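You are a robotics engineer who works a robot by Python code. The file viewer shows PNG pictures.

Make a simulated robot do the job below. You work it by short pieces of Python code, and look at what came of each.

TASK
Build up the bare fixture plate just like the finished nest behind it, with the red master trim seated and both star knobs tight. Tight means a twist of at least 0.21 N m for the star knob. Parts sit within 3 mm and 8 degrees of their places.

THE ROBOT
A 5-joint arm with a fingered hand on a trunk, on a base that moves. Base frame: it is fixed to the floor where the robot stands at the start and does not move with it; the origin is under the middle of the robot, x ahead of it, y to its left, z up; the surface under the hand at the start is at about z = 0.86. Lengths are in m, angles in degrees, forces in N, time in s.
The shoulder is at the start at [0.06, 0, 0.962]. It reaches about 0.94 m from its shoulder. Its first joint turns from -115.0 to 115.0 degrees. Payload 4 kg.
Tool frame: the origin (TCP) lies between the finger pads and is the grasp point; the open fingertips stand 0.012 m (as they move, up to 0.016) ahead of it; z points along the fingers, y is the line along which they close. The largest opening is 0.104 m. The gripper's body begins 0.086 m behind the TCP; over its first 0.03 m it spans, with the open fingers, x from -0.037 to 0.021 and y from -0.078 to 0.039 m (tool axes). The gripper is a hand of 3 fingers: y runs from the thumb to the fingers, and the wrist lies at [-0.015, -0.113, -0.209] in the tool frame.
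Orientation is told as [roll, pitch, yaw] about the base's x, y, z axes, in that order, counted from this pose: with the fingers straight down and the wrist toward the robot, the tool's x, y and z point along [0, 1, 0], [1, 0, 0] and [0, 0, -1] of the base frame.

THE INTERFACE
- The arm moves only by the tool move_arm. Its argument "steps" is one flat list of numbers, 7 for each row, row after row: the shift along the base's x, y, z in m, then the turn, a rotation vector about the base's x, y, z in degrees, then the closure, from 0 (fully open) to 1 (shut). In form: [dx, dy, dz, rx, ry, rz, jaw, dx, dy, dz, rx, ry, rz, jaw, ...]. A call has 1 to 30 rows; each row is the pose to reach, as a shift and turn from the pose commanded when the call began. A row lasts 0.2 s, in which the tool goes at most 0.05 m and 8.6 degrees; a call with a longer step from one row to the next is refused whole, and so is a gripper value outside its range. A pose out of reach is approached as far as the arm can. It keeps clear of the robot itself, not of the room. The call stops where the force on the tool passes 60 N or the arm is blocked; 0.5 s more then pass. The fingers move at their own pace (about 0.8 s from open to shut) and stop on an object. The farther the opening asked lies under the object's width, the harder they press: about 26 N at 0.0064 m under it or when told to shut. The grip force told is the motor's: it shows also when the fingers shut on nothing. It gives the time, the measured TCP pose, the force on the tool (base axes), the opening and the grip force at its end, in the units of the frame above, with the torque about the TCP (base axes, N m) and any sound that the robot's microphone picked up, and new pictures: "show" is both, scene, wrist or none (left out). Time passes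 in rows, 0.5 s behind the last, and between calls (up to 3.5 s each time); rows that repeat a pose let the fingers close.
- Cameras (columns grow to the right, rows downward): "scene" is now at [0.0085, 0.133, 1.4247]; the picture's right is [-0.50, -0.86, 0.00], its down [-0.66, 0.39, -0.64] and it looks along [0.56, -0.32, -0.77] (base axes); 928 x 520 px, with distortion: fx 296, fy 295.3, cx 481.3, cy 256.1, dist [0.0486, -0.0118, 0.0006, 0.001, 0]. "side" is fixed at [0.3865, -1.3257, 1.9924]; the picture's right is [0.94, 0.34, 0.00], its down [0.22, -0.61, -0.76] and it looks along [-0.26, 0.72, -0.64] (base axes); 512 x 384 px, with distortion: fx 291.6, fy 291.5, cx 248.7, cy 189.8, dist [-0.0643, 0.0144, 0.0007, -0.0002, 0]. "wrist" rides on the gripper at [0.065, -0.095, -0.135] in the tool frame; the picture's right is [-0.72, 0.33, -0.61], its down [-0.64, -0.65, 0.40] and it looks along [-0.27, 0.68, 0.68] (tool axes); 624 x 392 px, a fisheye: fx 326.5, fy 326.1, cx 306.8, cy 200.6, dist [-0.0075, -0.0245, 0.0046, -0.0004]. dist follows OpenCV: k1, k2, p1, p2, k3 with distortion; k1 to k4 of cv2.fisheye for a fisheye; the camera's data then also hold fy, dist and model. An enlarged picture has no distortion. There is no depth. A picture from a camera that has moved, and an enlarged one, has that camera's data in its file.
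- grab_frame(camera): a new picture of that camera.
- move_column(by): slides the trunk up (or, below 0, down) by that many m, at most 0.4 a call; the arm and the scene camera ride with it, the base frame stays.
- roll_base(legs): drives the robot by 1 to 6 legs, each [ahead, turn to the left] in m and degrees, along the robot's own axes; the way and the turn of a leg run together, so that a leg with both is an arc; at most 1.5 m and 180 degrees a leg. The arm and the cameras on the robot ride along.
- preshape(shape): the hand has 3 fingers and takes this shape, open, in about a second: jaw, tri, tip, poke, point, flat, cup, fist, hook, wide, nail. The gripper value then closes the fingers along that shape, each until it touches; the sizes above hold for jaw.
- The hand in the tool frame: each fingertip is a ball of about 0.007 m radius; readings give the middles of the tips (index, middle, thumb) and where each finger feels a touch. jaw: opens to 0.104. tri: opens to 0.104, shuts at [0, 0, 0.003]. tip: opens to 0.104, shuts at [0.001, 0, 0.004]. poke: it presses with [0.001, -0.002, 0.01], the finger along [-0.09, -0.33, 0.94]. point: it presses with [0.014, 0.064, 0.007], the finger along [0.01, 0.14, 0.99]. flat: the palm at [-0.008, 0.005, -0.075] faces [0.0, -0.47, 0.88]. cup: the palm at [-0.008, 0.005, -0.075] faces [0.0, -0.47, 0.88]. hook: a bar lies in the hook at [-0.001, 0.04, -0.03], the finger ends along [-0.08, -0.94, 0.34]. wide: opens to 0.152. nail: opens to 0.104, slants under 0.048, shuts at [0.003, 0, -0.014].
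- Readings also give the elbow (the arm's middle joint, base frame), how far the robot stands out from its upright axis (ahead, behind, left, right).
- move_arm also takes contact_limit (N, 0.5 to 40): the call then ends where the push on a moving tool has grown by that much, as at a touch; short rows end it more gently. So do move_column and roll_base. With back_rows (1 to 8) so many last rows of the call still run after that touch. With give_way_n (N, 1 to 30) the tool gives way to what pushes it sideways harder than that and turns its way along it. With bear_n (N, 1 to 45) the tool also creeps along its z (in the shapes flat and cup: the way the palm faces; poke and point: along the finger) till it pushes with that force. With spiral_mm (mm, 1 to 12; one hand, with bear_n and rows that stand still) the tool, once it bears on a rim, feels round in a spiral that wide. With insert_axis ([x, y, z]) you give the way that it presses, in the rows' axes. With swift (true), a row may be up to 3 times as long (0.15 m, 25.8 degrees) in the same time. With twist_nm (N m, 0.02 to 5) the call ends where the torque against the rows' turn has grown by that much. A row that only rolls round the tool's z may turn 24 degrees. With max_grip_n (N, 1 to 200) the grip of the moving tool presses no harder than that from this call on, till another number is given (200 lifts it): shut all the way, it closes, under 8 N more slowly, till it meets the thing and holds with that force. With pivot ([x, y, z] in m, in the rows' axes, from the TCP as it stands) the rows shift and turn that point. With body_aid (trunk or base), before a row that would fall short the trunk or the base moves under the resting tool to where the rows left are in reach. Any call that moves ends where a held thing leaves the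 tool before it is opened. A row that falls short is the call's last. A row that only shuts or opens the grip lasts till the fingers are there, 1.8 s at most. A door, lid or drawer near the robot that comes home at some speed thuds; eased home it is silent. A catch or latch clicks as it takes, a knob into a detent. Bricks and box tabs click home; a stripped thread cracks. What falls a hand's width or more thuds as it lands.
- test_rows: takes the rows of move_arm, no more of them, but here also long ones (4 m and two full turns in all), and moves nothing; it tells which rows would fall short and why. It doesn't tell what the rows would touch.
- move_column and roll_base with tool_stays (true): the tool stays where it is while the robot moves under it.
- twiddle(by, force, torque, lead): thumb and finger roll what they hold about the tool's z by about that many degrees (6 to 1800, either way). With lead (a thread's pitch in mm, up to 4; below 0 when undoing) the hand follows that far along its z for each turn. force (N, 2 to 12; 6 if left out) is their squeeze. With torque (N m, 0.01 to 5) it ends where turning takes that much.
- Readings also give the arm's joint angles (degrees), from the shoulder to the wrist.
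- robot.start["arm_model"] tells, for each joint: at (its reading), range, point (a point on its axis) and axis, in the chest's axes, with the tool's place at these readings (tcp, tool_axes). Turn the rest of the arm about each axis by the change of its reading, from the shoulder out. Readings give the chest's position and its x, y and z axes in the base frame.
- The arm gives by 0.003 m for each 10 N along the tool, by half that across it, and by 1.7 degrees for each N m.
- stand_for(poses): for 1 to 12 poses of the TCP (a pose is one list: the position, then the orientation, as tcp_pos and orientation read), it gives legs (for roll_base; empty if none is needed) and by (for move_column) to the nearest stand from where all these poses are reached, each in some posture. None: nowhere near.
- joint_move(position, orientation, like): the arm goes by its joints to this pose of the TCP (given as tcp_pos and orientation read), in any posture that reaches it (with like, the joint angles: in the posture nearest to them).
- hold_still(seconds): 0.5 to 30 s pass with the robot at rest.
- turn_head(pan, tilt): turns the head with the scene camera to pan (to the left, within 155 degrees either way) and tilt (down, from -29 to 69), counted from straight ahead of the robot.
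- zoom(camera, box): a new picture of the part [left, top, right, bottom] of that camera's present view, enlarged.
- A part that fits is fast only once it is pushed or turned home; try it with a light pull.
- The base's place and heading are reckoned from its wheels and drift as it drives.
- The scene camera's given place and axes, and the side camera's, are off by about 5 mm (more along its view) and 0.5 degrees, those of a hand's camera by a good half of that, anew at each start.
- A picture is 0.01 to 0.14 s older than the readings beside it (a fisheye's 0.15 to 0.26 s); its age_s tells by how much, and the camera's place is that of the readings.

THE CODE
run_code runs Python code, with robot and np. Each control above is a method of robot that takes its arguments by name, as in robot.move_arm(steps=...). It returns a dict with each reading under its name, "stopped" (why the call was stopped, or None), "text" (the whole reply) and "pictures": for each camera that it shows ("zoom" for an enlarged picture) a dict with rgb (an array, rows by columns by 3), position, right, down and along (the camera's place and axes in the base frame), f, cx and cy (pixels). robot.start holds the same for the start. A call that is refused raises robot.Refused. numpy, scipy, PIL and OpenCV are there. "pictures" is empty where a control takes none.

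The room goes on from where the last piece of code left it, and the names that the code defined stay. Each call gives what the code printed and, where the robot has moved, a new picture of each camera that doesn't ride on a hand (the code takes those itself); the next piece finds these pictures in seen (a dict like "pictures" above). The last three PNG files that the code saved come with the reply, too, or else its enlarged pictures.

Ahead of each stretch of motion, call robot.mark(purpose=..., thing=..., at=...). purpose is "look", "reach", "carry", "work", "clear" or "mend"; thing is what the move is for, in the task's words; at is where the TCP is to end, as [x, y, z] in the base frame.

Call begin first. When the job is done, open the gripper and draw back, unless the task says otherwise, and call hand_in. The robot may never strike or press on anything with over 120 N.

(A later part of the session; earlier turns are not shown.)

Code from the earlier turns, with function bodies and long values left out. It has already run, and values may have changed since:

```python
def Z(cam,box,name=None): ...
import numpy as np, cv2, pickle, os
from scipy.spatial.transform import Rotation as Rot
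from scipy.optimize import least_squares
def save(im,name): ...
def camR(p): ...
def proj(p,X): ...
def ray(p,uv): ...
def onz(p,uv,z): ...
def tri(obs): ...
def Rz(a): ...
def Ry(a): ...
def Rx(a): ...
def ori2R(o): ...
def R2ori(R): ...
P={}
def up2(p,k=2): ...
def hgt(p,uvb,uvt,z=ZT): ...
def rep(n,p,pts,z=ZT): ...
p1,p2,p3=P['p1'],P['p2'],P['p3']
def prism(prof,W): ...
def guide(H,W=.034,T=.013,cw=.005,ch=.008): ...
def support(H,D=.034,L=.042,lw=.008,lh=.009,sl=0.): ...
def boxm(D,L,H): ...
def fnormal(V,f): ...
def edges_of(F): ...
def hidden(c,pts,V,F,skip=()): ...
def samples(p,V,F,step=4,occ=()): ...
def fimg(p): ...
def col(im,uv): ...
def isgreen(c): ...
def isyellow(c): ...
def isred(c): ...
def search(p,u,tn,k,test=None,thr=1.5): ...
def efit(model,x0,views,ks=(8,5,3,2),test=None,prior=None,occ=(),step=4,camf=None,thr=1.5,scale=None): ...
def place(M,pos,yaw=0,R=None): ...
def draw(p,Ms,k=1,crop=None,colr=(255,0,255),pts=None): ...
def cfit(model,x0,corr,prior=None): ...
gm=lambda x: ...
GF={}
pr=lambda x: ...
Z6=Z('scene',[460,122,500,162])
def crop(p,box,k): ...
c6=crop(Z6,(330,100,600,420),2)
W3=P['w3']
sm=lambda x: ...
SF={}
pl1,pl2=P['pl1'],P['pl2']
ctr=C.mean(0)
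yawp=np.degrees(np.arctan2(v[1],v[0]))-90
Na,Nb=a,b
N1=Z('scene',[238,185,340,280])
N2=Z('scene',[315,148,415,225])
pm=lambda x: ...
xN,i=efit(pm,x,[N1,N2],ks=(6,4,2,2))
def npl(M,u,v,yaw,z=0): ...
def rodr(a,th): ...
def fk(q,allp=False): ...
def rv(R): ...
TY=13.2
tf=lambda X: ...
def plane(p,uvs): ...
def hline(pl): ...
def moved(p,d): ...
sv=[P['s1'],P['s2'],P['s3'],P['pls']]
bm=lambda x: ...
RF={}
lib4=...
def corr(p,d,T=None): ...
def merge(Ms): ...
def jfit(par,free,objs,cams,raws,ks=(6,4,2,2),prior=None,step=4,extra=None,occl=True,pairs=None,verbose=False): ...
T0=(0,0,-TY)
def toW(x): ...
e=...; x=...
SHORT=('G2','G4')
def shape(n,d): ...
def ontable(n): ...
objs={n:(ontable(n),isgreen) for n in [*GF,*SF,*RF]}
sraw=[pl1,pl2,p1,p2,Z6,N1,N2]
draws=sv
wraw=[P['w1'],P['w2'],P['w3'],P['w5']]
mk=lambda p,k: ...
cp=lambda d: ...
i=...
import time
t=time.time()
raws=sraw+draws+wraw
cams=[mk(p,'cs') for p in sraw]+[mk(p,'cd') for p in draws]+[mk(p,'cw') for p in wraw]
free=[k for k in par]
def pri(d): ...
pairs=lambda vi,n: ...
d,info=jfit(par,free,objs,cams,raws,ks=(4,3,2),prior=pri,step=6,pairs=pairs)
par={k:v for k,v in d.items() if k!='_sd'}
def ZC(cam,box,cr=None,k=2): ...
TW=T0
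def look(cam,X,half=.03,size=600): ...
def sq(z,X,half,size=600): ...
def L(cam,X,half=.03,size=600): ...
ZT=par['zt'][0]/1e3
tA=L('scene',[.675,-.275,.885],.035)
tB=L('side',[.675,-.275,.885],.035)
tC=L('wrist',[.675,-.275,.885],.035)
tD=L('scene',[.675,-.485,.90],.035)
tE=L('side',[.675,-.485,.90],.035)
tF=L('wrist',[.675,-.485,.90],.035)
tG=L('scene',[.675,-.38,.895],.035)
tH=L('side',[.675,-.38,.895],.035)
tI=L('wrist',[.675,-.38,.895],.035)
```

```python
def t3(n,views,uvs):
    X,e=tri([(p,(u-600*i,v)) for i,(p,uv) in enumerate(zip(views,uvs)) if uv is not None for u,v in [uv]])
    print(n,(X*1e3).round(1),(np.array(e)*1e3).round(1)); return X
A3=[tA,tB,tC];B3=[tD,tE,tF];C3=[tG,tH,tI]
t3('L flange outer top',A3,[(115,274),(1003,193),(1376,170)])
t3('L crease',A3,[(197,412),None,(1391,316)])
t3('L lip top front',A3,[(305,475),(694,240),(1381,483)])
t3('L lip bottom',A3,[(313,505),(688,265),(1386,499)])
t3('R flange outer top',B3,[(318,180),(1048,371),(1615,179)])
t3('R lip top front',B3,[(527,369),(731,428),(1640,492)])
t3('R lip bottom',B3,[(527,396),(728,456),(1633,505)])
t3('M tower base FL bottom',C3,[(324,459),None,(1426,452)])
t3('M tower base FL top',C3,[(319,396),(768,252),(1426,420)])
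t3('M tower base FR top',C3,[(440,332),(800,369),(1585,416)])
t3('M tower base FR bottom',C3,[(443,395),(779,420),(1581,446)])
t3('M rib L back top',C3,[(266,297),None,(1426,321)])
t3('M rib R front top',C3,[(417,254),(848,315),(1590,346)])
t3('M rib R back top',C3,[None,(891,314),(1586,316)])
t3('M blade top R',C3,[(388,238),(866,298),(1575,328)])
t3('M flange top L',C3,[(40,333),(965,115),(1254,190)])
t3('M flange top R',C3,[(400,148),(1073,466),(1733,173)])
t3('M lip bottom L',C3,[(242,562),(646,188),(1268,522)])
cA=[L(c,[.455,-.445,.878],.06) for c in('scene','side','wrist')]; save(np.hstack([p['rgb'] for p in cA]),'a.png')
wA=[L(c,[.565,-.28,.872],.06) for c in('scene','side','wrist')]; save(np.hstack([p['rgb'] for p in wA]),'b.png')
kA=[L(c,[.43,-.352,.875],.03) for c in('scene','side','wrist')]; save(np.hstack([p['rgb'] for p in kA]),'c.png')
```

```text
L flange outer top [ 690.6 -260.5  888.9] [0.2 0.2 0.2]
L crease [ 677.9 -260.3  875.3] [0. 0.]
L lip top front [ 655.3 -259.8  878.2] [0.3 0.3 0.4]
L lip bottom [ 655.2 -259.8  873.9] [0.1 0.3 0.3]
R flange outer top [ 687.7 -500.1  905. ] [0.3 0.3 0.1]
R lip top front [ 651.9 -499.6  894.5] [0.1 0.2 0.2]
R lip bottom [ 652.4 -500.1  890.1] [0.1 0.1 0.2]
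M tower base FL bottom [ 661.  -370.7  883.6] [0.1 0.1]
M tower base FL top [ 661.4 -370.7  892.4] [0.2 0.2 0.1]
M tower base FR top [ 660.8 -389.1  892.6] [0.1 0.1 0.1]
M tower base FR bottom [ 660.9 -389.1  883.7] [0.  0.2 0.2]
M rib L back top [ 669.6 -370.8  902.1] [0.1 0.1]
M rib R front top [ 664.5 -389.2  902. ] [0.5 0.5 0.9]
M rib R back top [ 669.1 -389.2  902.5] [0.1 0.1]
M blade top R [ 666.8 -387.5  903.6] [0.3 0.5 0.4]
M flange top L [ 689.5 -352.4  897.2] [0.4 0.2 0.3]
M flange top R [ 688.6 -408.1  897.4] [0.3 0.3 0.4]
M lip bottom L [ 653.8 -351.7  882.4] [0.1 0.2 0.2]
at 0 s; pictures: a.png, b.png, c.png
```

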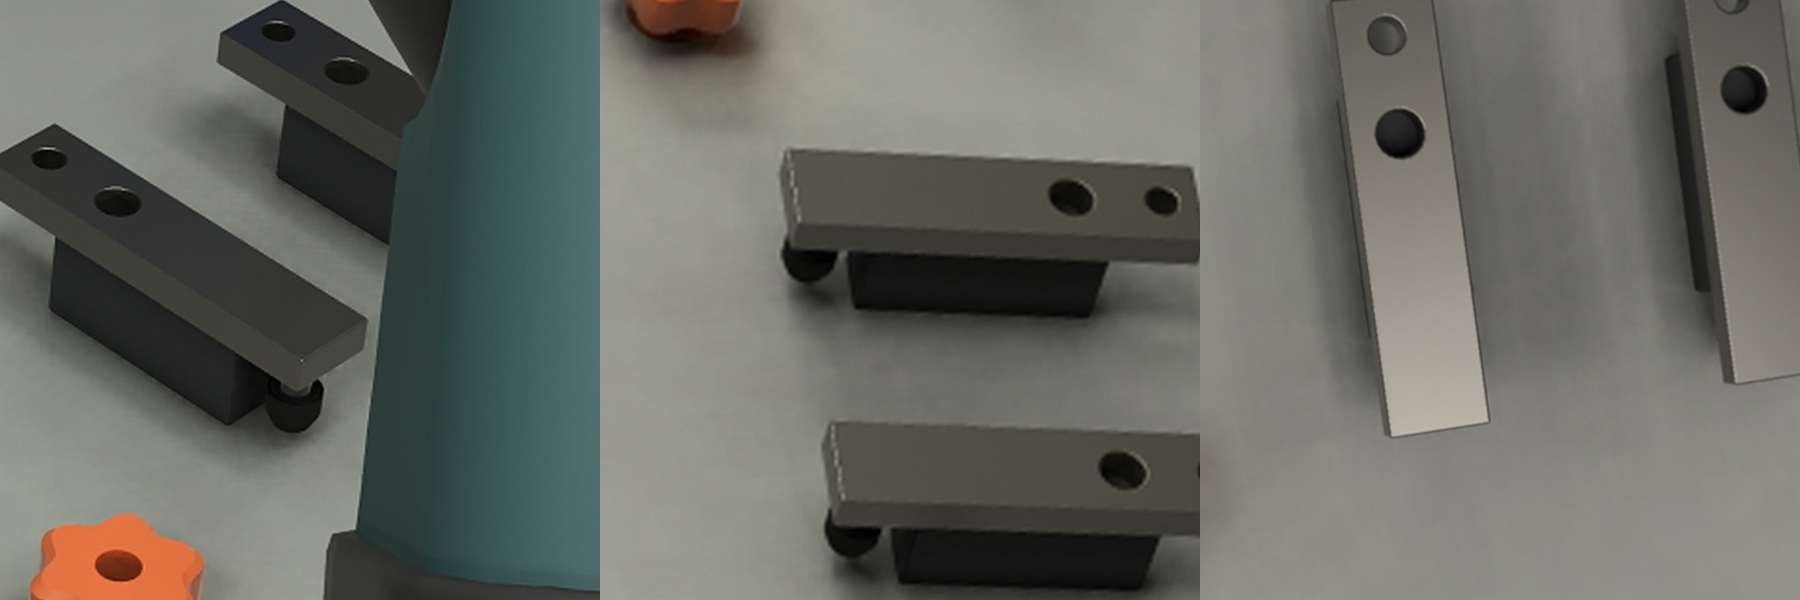

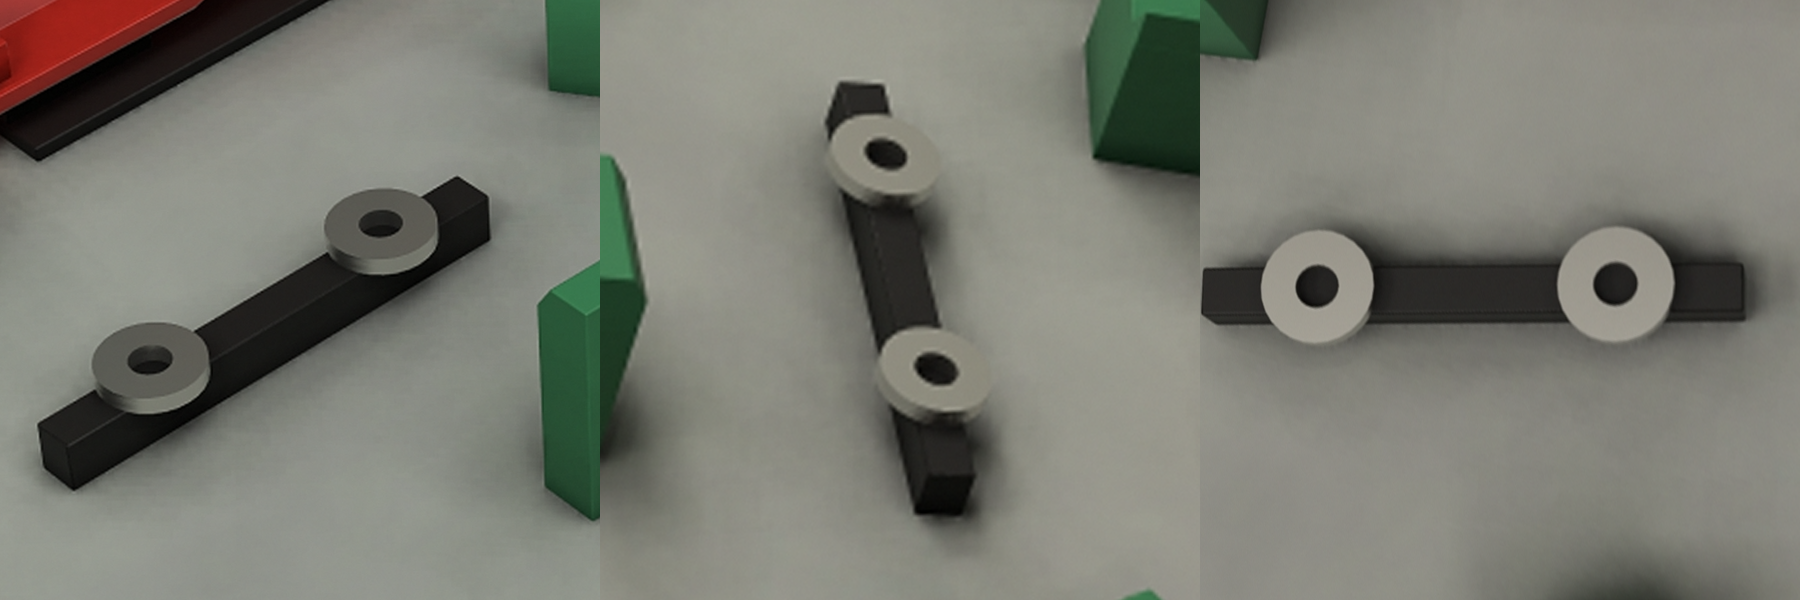

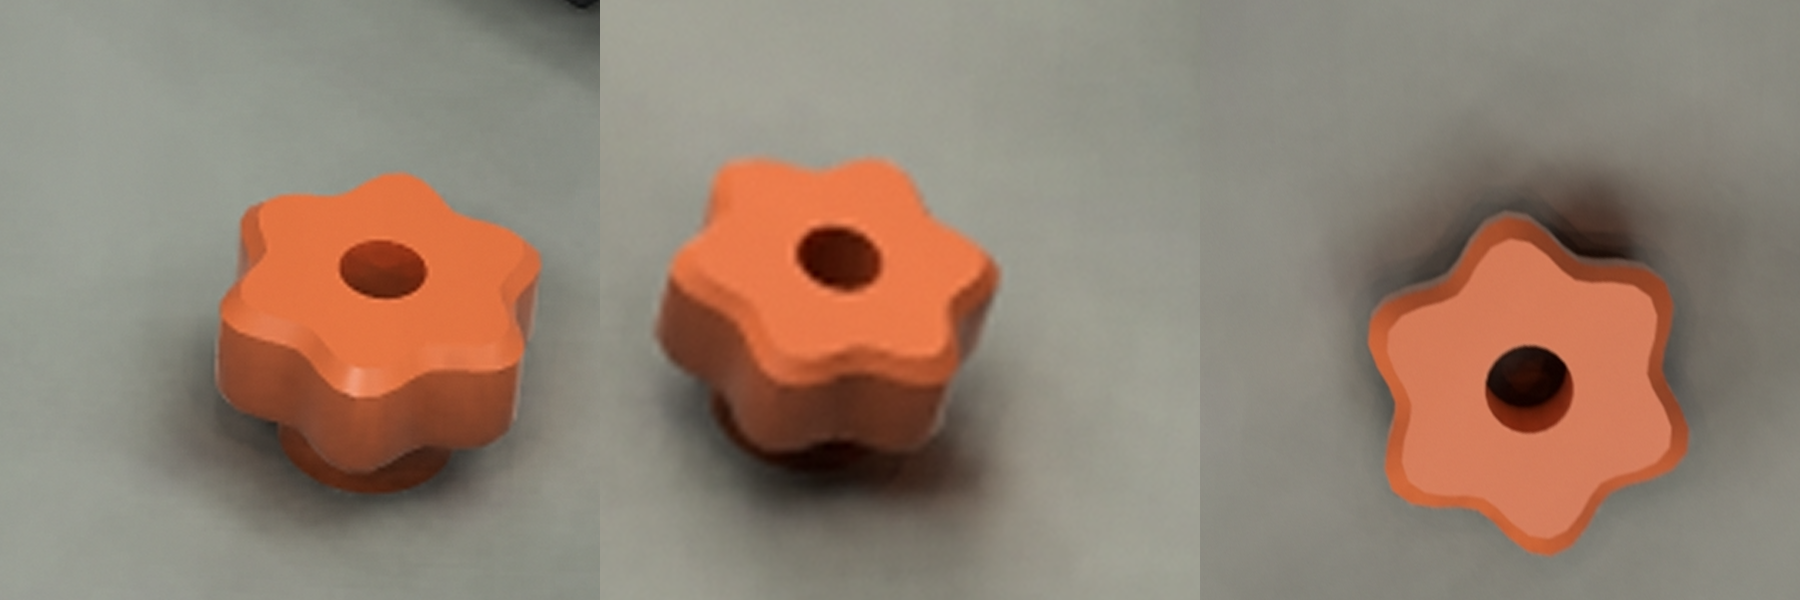

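```python
t3('C1 stud hole',cA,[(117,202),(1071,197),(1400,133)])
t3('C1 pin hole',cA,[(49,158),(1161,200),(1387,35)])
t3('C2 stud hole',cA,[(346,71),(1122,469),(1744,88)])
t3('C1 nose L top',cA,[(302,358),(791,149),(1391,437)])
t3('C1 nose R top',cA,[(367,321),(801,223),(1490,422)])
t3('C1 nose L bot',cA,[(300,391),(780,175),(1384,432)])
t3('C1 tail R top',cA,[(55,123),None,(1434,-5)])
t3('C1 foot',cA,[(294,415),(808,262),None])
t3('C2 nose L top',cA,[None,(832,423),(1734,383)])
t3('W1',wA,[(150,359),(885,154),(1317,286)]); t3('W2',wA,[(380,223),(936,369),(1615,283)])
t3('bar L top front',wA,[(70,450),(840,83),(1201,313)])
t3('K2',kA,[(383,269),(839,259),(1529,388)])
print(onz(wA[2],[(61,286),(173,286),(96,286),(138,286)],.875)*1e3)
K2=t3('K2',kA,[(383,269),(839,259),(1529,388)])
X=onz(kA[2],[(310,211),(351,556),(169,318),(488,450),(456,372),(196,402)],K2[2]-.002); print((X-K2)*1e3, np.linalg.norm((X-K2)[:,:2],axis=1)*1e3)
y1=[L(c,[.268,-.078,.872],.02) for c in('scene','side')]; y2=[L(c,[.737,-.218,.872],.02) for c in('scene','side')]
save(np.hstack([p['rgb'] for p in y1+[y2[0]]]),'a.png')
k1=[L(c,[.272,.012,.875],.03) for c in('scene','side')]; save(np.hstack([p['rgb'] for p in k1+[y2[1]]]),'b.png')
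def NW(u,v,z): return np.array([*par['nest'][:2],0])/1e3+Rz(par['nest'][2])@np.array([u,v,0])/1e3+[0,0,ZT+par['nz'][0]/1e3+z/1e3]
nA=[L(c,NW(15,80,45),.06) for c in('scene','side')]+[L('side',NW(15,-80,60),.06)]; save(np.hstack([p['rgb'] for p in nA]),'c.png')
```

```text
C1 stud hole [ 490.3 -427.7  891. ] [0.  0.1 0.1]
C1 pin hole [ 509.2 -427.9  891.2] [0.  0.1 0. ]
C2 stud hole [ 489.4 -497.7  891.1] [0.2 0.  0.1]
C1 nose L top [ 433.  -417.5  891.2] [0.3 0.6 0.5]
C1 nose R top [ 432.6 -436.8  890.7] [0.4 0.6 0.3]
C1 nose L bot [ 432.8 -417.5  883.1] [0.6 0.2 0.4]
C1 tail R top [ 516.  -437.8  891.4] [0.5 0.5]
C1 foot [ 440.2 -427.3  867.5] [0.6 0.6]
C2 nose L top [ 432.2 -487.2  890.4] [0.3 0.3]
W1 [ 567.5 -243.8  877. ] [0. 0. 0.]
W2 [ 566.9 -303.7  876.9] [0. 0. 0.]
bar L top front [ 563.2 -218.9  872.1] [0.6 0.4 0.3]
K2 [ 421.8 -354.3  883. ] [0.1 0.1 0.1]
[[ 568.1469 -231.7757  875.    ]
 [ 567.6773 -254.7913  875.    ]
 [ 567.9995 -239.002   875.    ]
 [ 567.8234 -247.6327  875.    ]]
K2 [ 421.8 -354.3  883. ] [0.1 0.1 0.1]
[[ 17.4444   0.8174  -2.    ]
 [-17.0765  -1.1204  -2.    ]
 [  7.7568  15.3621  -2.    ]
 [ -7.3674 -15.3155  -2.    ]
 [  0.5954 -12.6075  -2.    ]
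 [ -0.7413  13.239   -2.    ]] [17.4635 17.1132 17.2094 16.9954 12.6215 13.2597]
at 0 s; pictures: a.png, b.png, c.png
```

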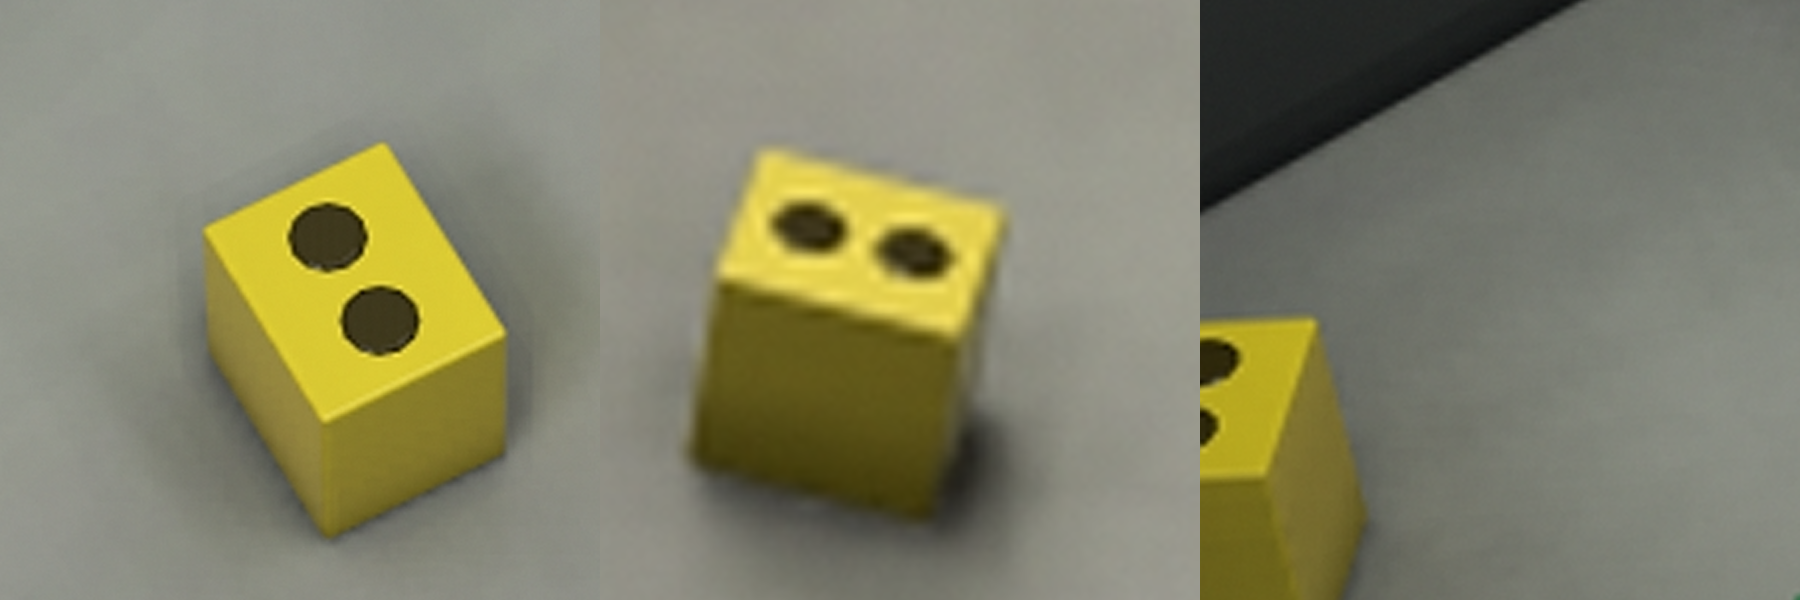

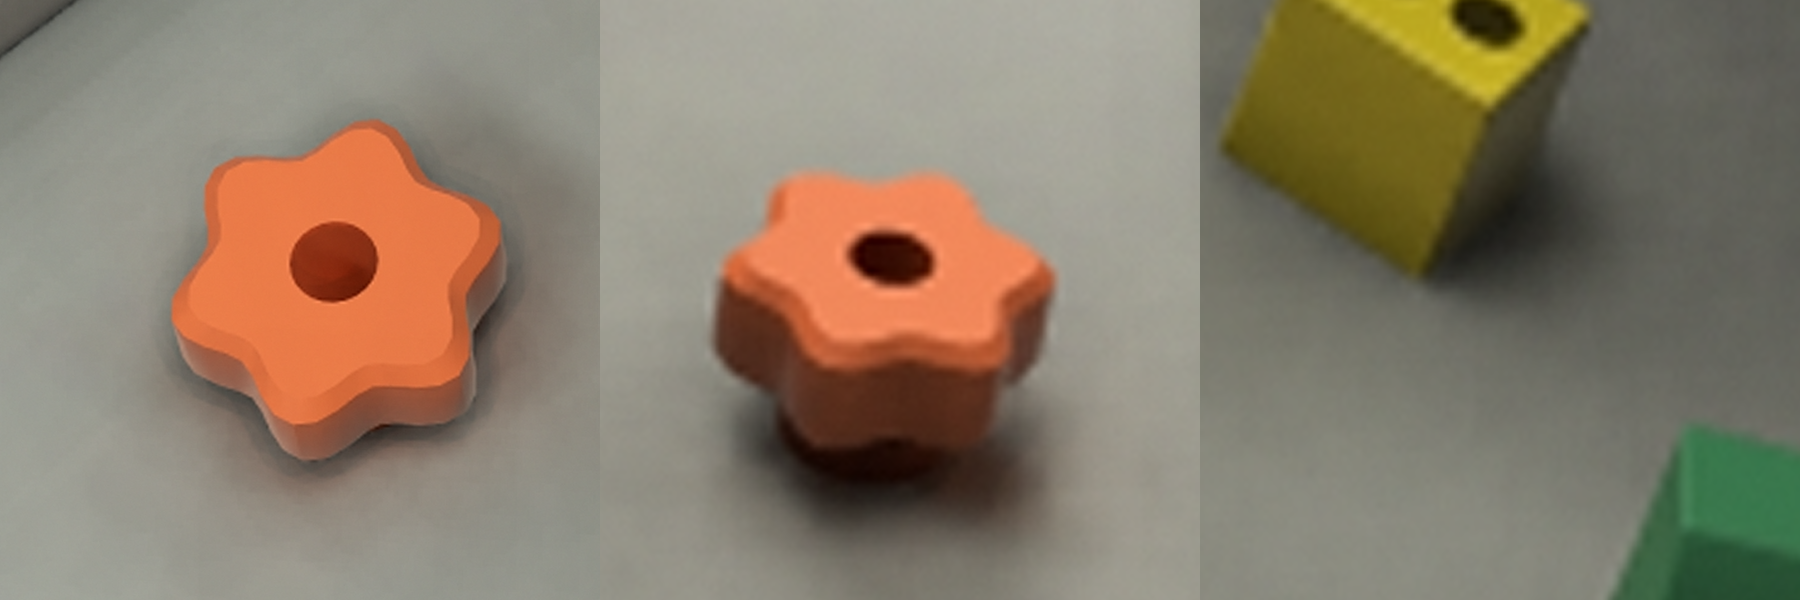

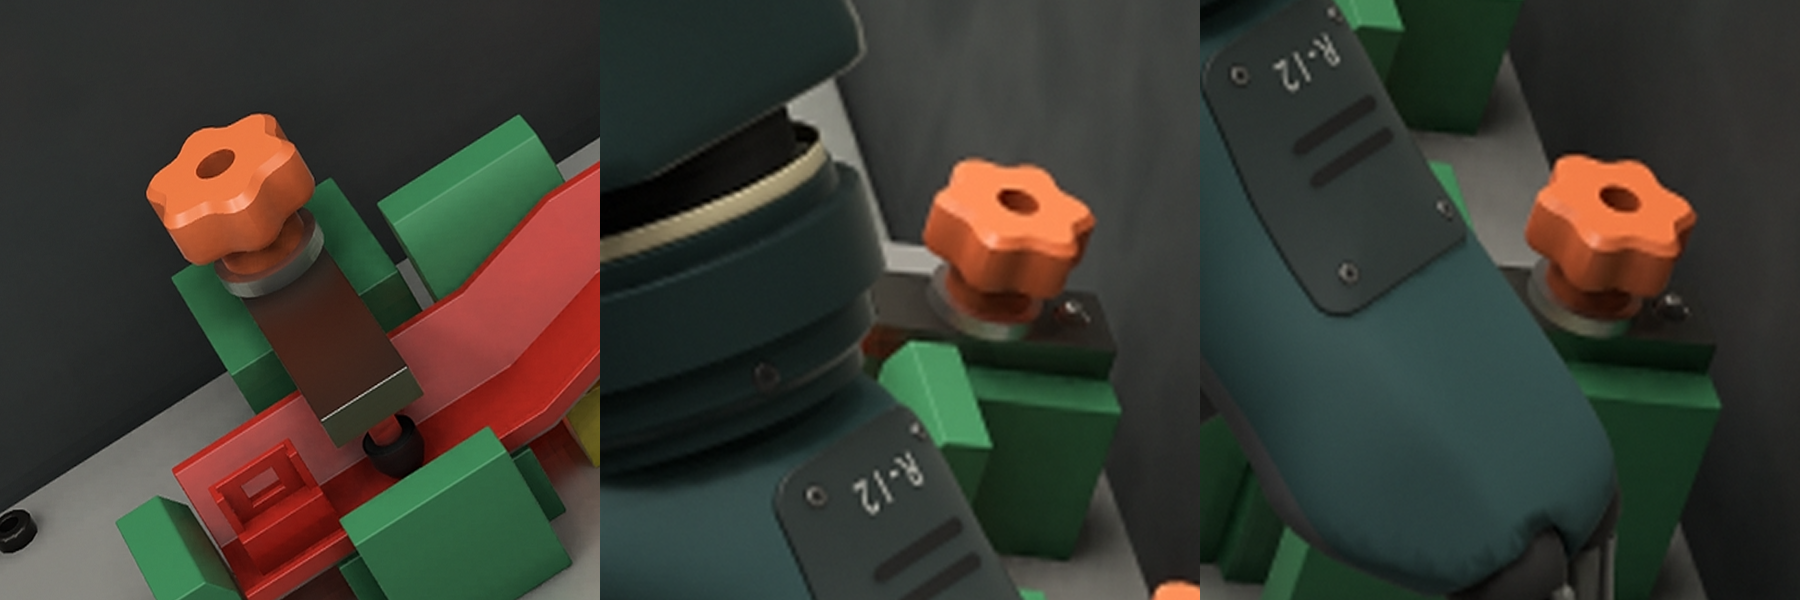

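```python
lib5=r'''
class Faces(list): pass
_FC={}
def revolve(prof,N=16,rad=None):
    """prof: (r,z) from bottom up; closed by caps"""
    a=np.arange(N)*2*np.pi/N; V=[]
    for j,(r,z) in enumerate(prof):
        rr=r if not callable(r) else r(a)
        V.append(np.c_[rr*np.cos(a),rr*np.sin(a),np.full(N,z)])
    key=(len(prof),N)
    if key not in _FC:
        F=[list(range(N-1,-1,-1)),list(range((len(prof)-1)*N,len(prof)*N))]
        for j in range(len(prof)-1): F+=[[j*N+i,j*N+(i+1)%N,(j+1)*N+(i+1)%N,(j+1)*N+i] for i in range(N)]
        _FC[key]=F
    return np.vstack(V),_FC[key]
_EC={}
def topo(F):
    key=hash(tuple(map(tuple,F)))
    if key not in _EC:
        E=edges_of(F); ab=np.array(list(E.keys())); fs=np.array([(v+v)[:2] for v in E.values()])
        ia=np.array([a for f in F for a in f]); ib=np.array([b for f in F for b in f[1:]+f[:1]]); fi=np.array([i for i,f in enumerate(F) for _ in f])
        _EC[key]=(ab,fs,ia,ib,fi,np.array([f[0] for f in F]))
    return _EC[key]
def normals(V,F):
    ab,fs,ia,ib,fi,f0=topo(F); W=V-V.mean(0); n=np.zeros((len(F),3)); np.add.at(n,fi,np.cross(W[ia],W[ib]))
    return n/np.maximum(np.linalg.norm(n,axis=1),1e-15)[:,None]
def hidden(c,pts,V,F,skip=()):
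    ab,fs,ia,ib,fi,f0=topo(F); n=normals(V,F); hid=np.zeros(len(pts),bool)
    d=pts-c; D=np.linalg.norm(d,axis=1)
    m=V.mean(0); rad=np.linalg.norm(V-m,axis=1).max()
    near=np.linalg.norm(np.cross(d/D[:,None],m-c),axis=1)<rad
    if not near.any(): return hid
    idx=np.where(near)[0]; d=d[idx]; D=D[idx]
    h=((V[f0]-c)*n).sum(1); den=d@n.T; den[abs(den)<1e-14]=1e-14; t=h[None]/den
    ok=(h<0)[None]&(t>0)&((1-t)*D[:,None]>4e-4)
    for f in np.where(ok.any(0))[0]:
        j=np.where(ok[:,f])[0]; X=c+d[j]*t[j,f][:,None]; k=np.argmax(abs(n[f])); ax=[a for a in range(3) if a!=k]
        A=V[F[f]][:,ax]; B=np.roll(A,-1,0); q=X[:,ax]; dy=B[:,1]-A[:,1]; dy[abs(dy)<1e-14]=1e-14
        cr=((A[None,:,1]>q[:,None,1])!=(B[None,:,1]>q[:,None,1]))&(q[:,None,0]<(B-A)[None,:,0]*(q[:,None,1]-A[None,:,1])/dy+A[None,:,0])
        hid[idx[j[cr.sum(1)%2==1]]]=True
    return hid
def samples(p,V,F,step=4,occ=()):
    c=np.array(p['position']); ab,fs,ia,ib,fi,f0=topo(F); n=normals(V,F); fr=((c-V[f0])*n).sum(1)>0
    h,w=p['rgb'].shape[:2]; Rc=camR(p)
    nf=fr[fs].sum(1); sharp=(n[fs[:,0]]*n[fs[:,1]]).sum(1)<np.cos(np.radians(36))
    zc=(V-c)@Rc[2]; use=((nf==1)|((nf==2)&sharp))&(zc[ab].min(1)>.01)
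    U=proj(p,V); Ls=np.linalg.norm(U[ab[:,0]]-U[ab[:,1]],axis=1); rnd=len(V)>20; out=[]
    for e in np.where(use)[0]:
        Lp=Ls[e]
        if Lp<(1.2 if rnd else 7): continue
        m=0 if (rnd and Lp<15) else 2.5
        k=int(min(max(1,(Lp-2*m)//step),150)); t=(np.arange(k)+.5)/k*(1-2*m/Lp)+m/Lp
        out.append(np.c_[np.full(k,ab[e,0]),np.full(k,ab[e,1]),t,np.full(k,nf[e]==1)])
    if not out: return []
    o=np.vstack(out); a=o[:,0].astype(int); b=o[:,1].astype(int); X=V[a]+o[:,2:3]*(V[b]-V[a]); u=proj(p,X)
    ok=(u[:,0]>4)&(u[:,0]<w-5)&(u[:,1]>4)&(u[:,1]<h-5)
    if 'mask' in p:
        ui=np.clip(u.round().astype(int),0,[w-1,h-1]); ok&=p['mask'][ui[:,1],ui[:,0]]
    for Vo,Fo in [(V,F),*occ]:
        j=np.where(ok)[0]
        if len(j): ok[j[hidden(c,X[j],Vo,Fo)]]=False
    return list(zip(a[ok],b[ok],o[ok,2],o[ok,3]>0))
def isdark(c): return c.max(-1)<60
def isorange(c): return (c[...,0]>1.35*c[...,1]+5)&(c[...,0]>1.8*c[...,2])
def star(ro,ri): return lambda a:(ro+ri)/2+(ro-ri)/2*np.cos(6*a)
def knobm(): return revolve([(.0095,0),(.0095,.003),(.0075,.0035),(.0075,.009),(star(.017,.0128),.0091),(star(.017,.0128),.0205),(star(.015,.0110),.022)],48)
'''
open('lib5.py','w').write(lib5); exec(lib5)
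t3('K1',k1,[(333,262),(891,258)])
par['yd']=np.array([13.,16.,17.])
ym=lambda x: place(boxm(*(x[3:6]/1e3)),[x[0]/1e3,x[1]/1e3,ZT],x[2])
x,e=cfit(ym,[268,-78,90,13,16,17],[(y1[0],3,(505,331)),(y1[0],2,(324,419)),(y1[0],6,(205,231)),(y1[0],7,(384,143)),(y1[0],0,(505,455)),(y1[0],1,(330,539))]) ; print(x,e)
x,e=cfit(ym,[268,-78,-90,13,16,17],[(y1[0],2,(505,331)),(y1[0],3,(324,419)),(y1[0],7,(205,231)),(y1[0],6,(384,143)),(y1[0],1,(505,455)),(y1[0],0,(330,539))]) ; print(x,e)
y2=[L(c,[.737,-.198,.872],.02) for c in('scene','side')]
ny=[L('scene',NW(-18.5,v,8),.02) for v in(40,-40)]
save(np.hstack([p['rgb'] for p in y2]),'a.png'); save(np.hstack([p['rgb'] for p in ny]),'b.png')
for n,uv in(('knobL',[(215,163),(1018,201),None]),):
    X=t3(n,nA,uv); print((X-NW(0,0,0))@Rz(par['nest'][2])*1e3)
X,e=tri([(corr(Nb,par['cs'],T0),(364,92)),(nA[2],(419,198))]); print((X-NW(0,0,0))@Rz(par['nest'][2])*1e3,e)
def PW(u,v,z): return np.array([*par['plate'][:2],0])/1e3+Rz(par['plate'][2])@np.array([u,v,0])/1e3+[0,0,ZT+par['pdim'][2]/1e3+z/1e3]
pp=[L('scene',PW(-20,55,4),.025),L('scene',PW(-62,158,2),.015),L('scene',PW(35,-80,35),.05)]; save(np.hstack([p['rgb'] for p in pp]),'c.png')
```

```text
K1 [269.8   8.6 882.8] [0.2 0.2]
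[263.8801 -79.2586  75.3926  13.5197 -16.3474  17.0651] 1.7259321086097543
[ 263.8801  -79.2586 -104.6074   13.5197   16.3474   17.0651] 1.725931820797598
knobL [ 718.2  104.5 1015. ] [0.1 0.1]
[32.3607 79.7586 71.8918]
[ 31.9135 -80.2309  88.0171] [2.406720784584992e-05, 2.4067207845694708e-05]
at 0 s; pictures: a.png, b.png, c.png
```

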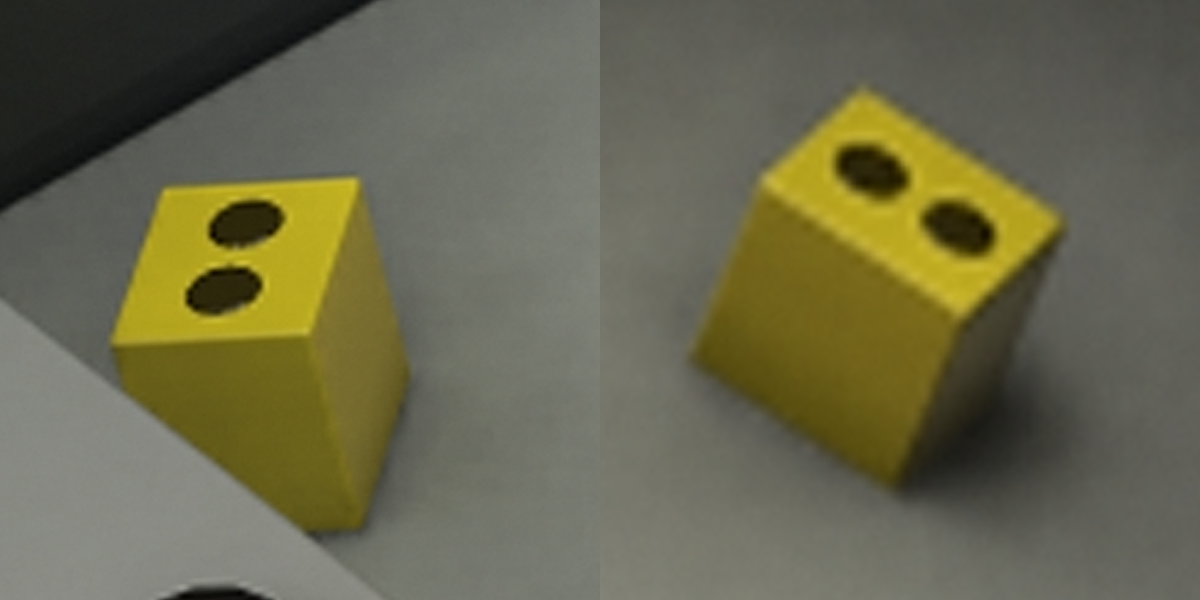

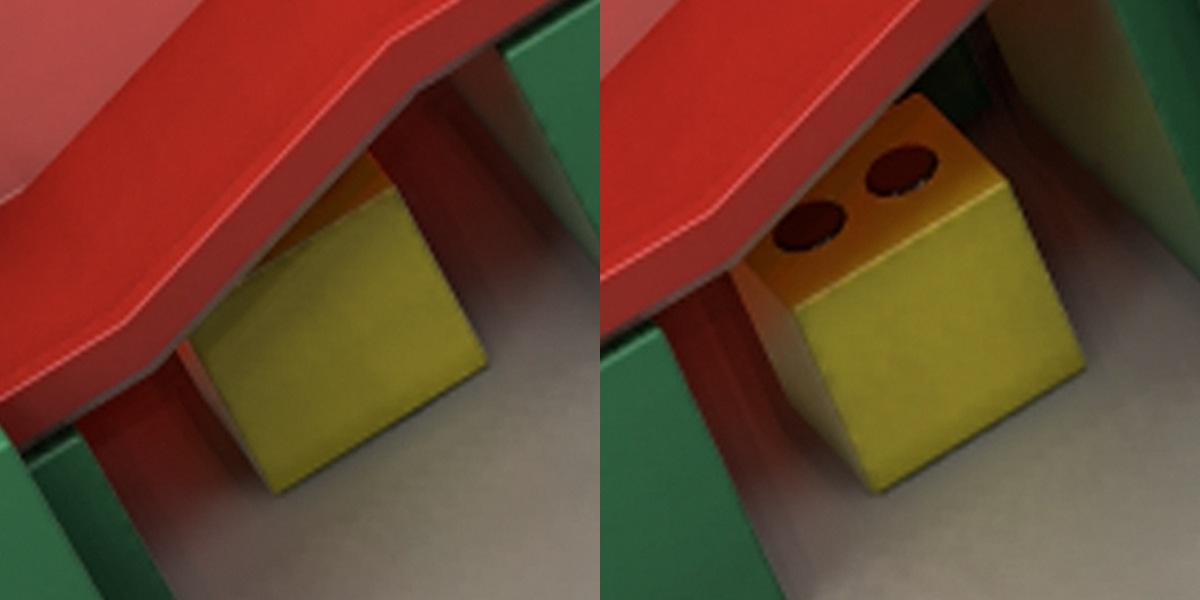

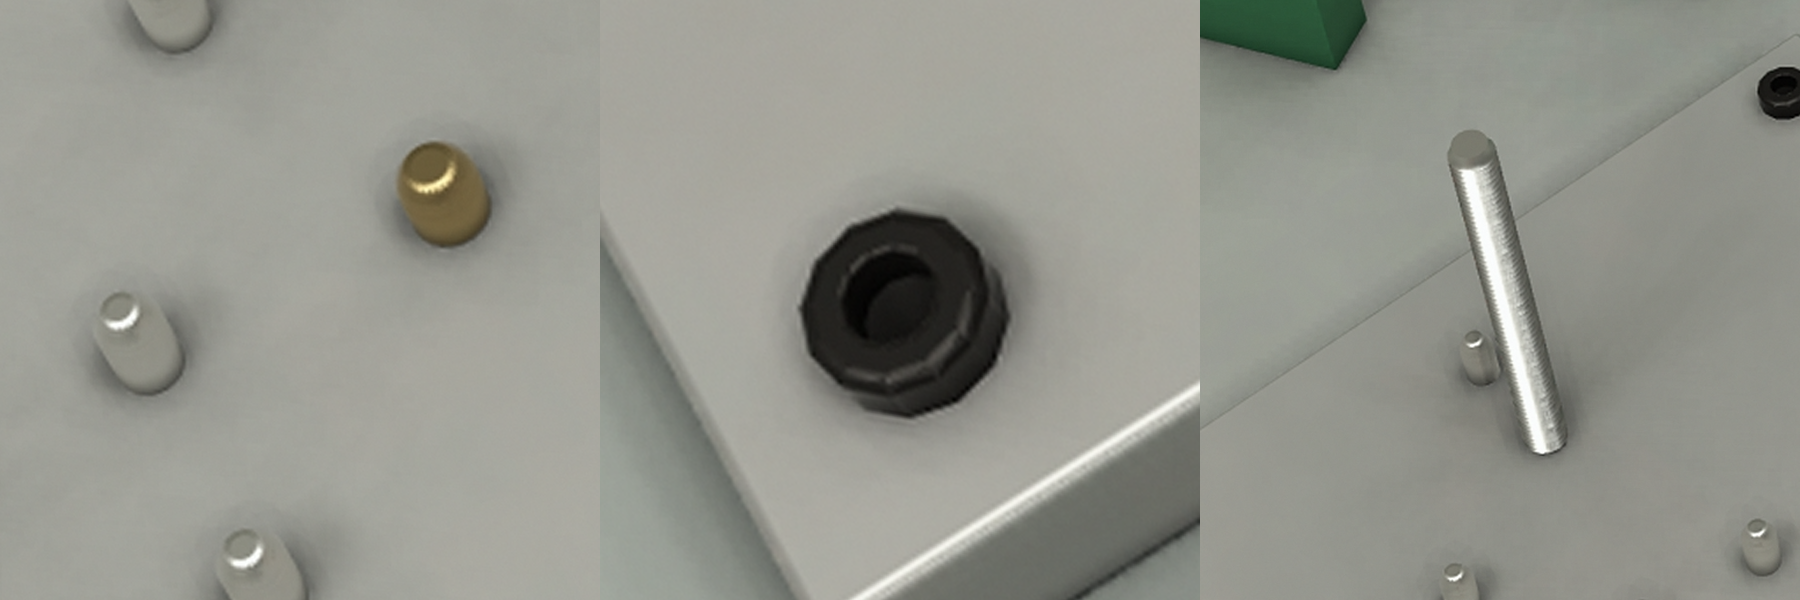

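```python
x,e=cfit(ym,[737,-198,50,13.5,16.3,17],[(y2[0],3,(112,345)),(y2[0],2,(308,334)),(y2[0],6,(358,178)),(y2[0],7,(163,189)),(y2[0],1,(360,528)),(y2[0],5,(410,375))],prior=lambda x:(x[3:]-[13.6,16,17])*5) ; print(x,e)
if e>8:
    x,e=cfit(ym,[737,-198,-130,13.5,16.3,17],[(y2[0],3,(112,345)),(y2[0],2,(308,334)),(y2[0],6,(358,178)),(y2[0],7,(163,189)),(y2[0],1,(360,528)),(y2[0],5,(410,375))],prior=lambda x:(x[3:]-[13.6,16,17])*5) ; print(x,e)
par['Y2']=x[:3].copy(); par['Y1']=np.array([263.9,-79.3,75.4]); par['yd']=np.array([13.6,16,17])
par['lay']=np.array([-13.,-38.6,13.9,-18.,32.,51.,128.4,80.,40.,0.2])  # us,uf,ub,uy,ustud,urp,ve,vs,vb,v0
par['pin']=np.array([3.,9.,1.6,6.]); par['bp']=np.array([3.5,7.,2.2,5.]); par['scr']=np.array([62.8,158.,5.,3.5]); par['stud']=np.array([4.,62.,78.])
def pinlist(d):
    us,uf,ub,uy,ut,ur,ve,vs,vb,v0=d['lay']; o={}
    for s,k in((1,'L'),(-1,'R')):
        o['e'+k]=[(us-9,s*ve),(us+9,s*ve)]; o['s'+k]=[(us,s*vs-12),(us,s*vs+12)]; o['f'+k]=[(uf,s*vs-9),(uf,s*vs+9)]; o['b'+k]=[(ub,s*vb-9),(ub,s*vb+9)]; o['r'+k]=[(ur,s*vs)]; o['y'+k]=[(uy,s*vb)]
    o['sM']=[(us,-12),(us,12)]
    return {k:[(u,v+v0) for u,v in l] for k,l in o.items()}
def onplate(d,M,u,v,yaw=0,z=0,which='plate'):
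    top=d['zt'][0]+(d['pdim'][2] if which=='plate' else d['nz'][0])
    return place(M,np.array([d[which][0],d[which][1],top+z])/1e3+Rz(d[which][2])@np.array([u,v,0])/1e3,d[which][2]+yaw)
def pinm(p): return revolve([(p[0]/1e3,0),(p[0]/1e3,p[3]/1e3),(p[2]/1e3,p[1]/1e3)],16)
def pinobj(k,j): return lambda d:onplate(d,pinm(d['bp'] if k[0]=='y' else d['pin']),*pinlist(d)[k][j])
def scrobj(a,b,which='plate'): return lambda d:onplate(d,revolve([(d['scr'][2]/1e3,0),(d['scr'][2]/1e3,d['scr'][3]/1e3-.0005),(d['scr'][2]/1e3-.0005,d['scr'][3]/1e3)],16),a*d['scr'][0],b*d['scr'][1],which=which)
def studobj(s): return lambda d:onplate(d,revolve([(d['stud'][0]/1e3,0),(d['stud'][0]/1e3,d['stud'][1 if s>0 else 2]/1e3-.0015),(d['stud'][0]/1e3-.001,d['stud'][1 if s>0 else 2]/1e3)],16),d['lay'][4],s*d['lay'][7]+d['lay'][9])
PO={'plate':objs['plate']}
for k,l in pinlist(par).items():
    for j in range(len(l)): PO['p_%s%d'%(k,j)]=(pinobj(k,j),None)
for a_ in(1,-1):
    for b_ in(1,-1): PO['scr%d%d'%(a_,b_)]=(scrobj(a_,b_),isdark)
PO['studL']=(studobj(1),None); PO['studR']=(studobj(-1),None)
raws=[pl1,pl2,P['pls']]; cams=[mk(pl1,'cs'),mk(pl2,'cs'),mk(P['pls'],'cd')]
t=time.time()
d,info=jfit(par,['lay','pin','bp','scr','stud','plate','pdim'],PO,cams,raws,ks=(3,2,2),prior=lambda d:np.r_[(d['pin']-par['pin'])*.5,(d['bp']-par['bp'])*.5,(d['plate']-par['plate'])*3,(d['pdim']-par['pdim'])*3],step=4)
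print(time.time()-t)
for k in['lay','pin','bp','scr','stud','plate','pdim']: print(k,d[k].round(2),d['_sd'][k].round(2))
Ms=[o[0](d) for o in PO.values()]
save(draw(cams[0](d),Ms,2,(130,0,740,518)),'a.png'); save(draw(cams[1](d),Ms,2,(50,20,740,518)),'b.png')
```

```text
[ 736.1286 -194.1738   42.592   -11.3551  -11.7071   16.8122] 138.53525159089165
[ 736.5981 -194.0006 -135.6238   13.5739   16.5694   16.5872] 2.8468224114396534
7.646064758300781
lay [-14.55 -40.12  12.43 -18.51  31.38  50.34 128.03  80.03  40.     0.03] [0.03 0.03 0.03 0.06 0.05 0.07 0.03 0.01 0.02 0.02]
pin [ 2.95 10.66  1.32  7.85] [0.02 0.04 0.01 0.08]
bp [3.45 7.89 2.42 5.92] [0.04 0.11 0.03 0.21]
scr [ 62.87 158.     4.94   4.43] [0.03 0.03 0.02 0.05]
stud [ 3.99 62.29 78.2 ] [0.02 0.11 0.1 ]
plate [395.73  28.52  -0.68] [0.02 0.01 0.  ]
pdim [149.02 339.06  11.32] [0.03 0.03 0.03]
at 0 s; pictures: a.png, b.png
```

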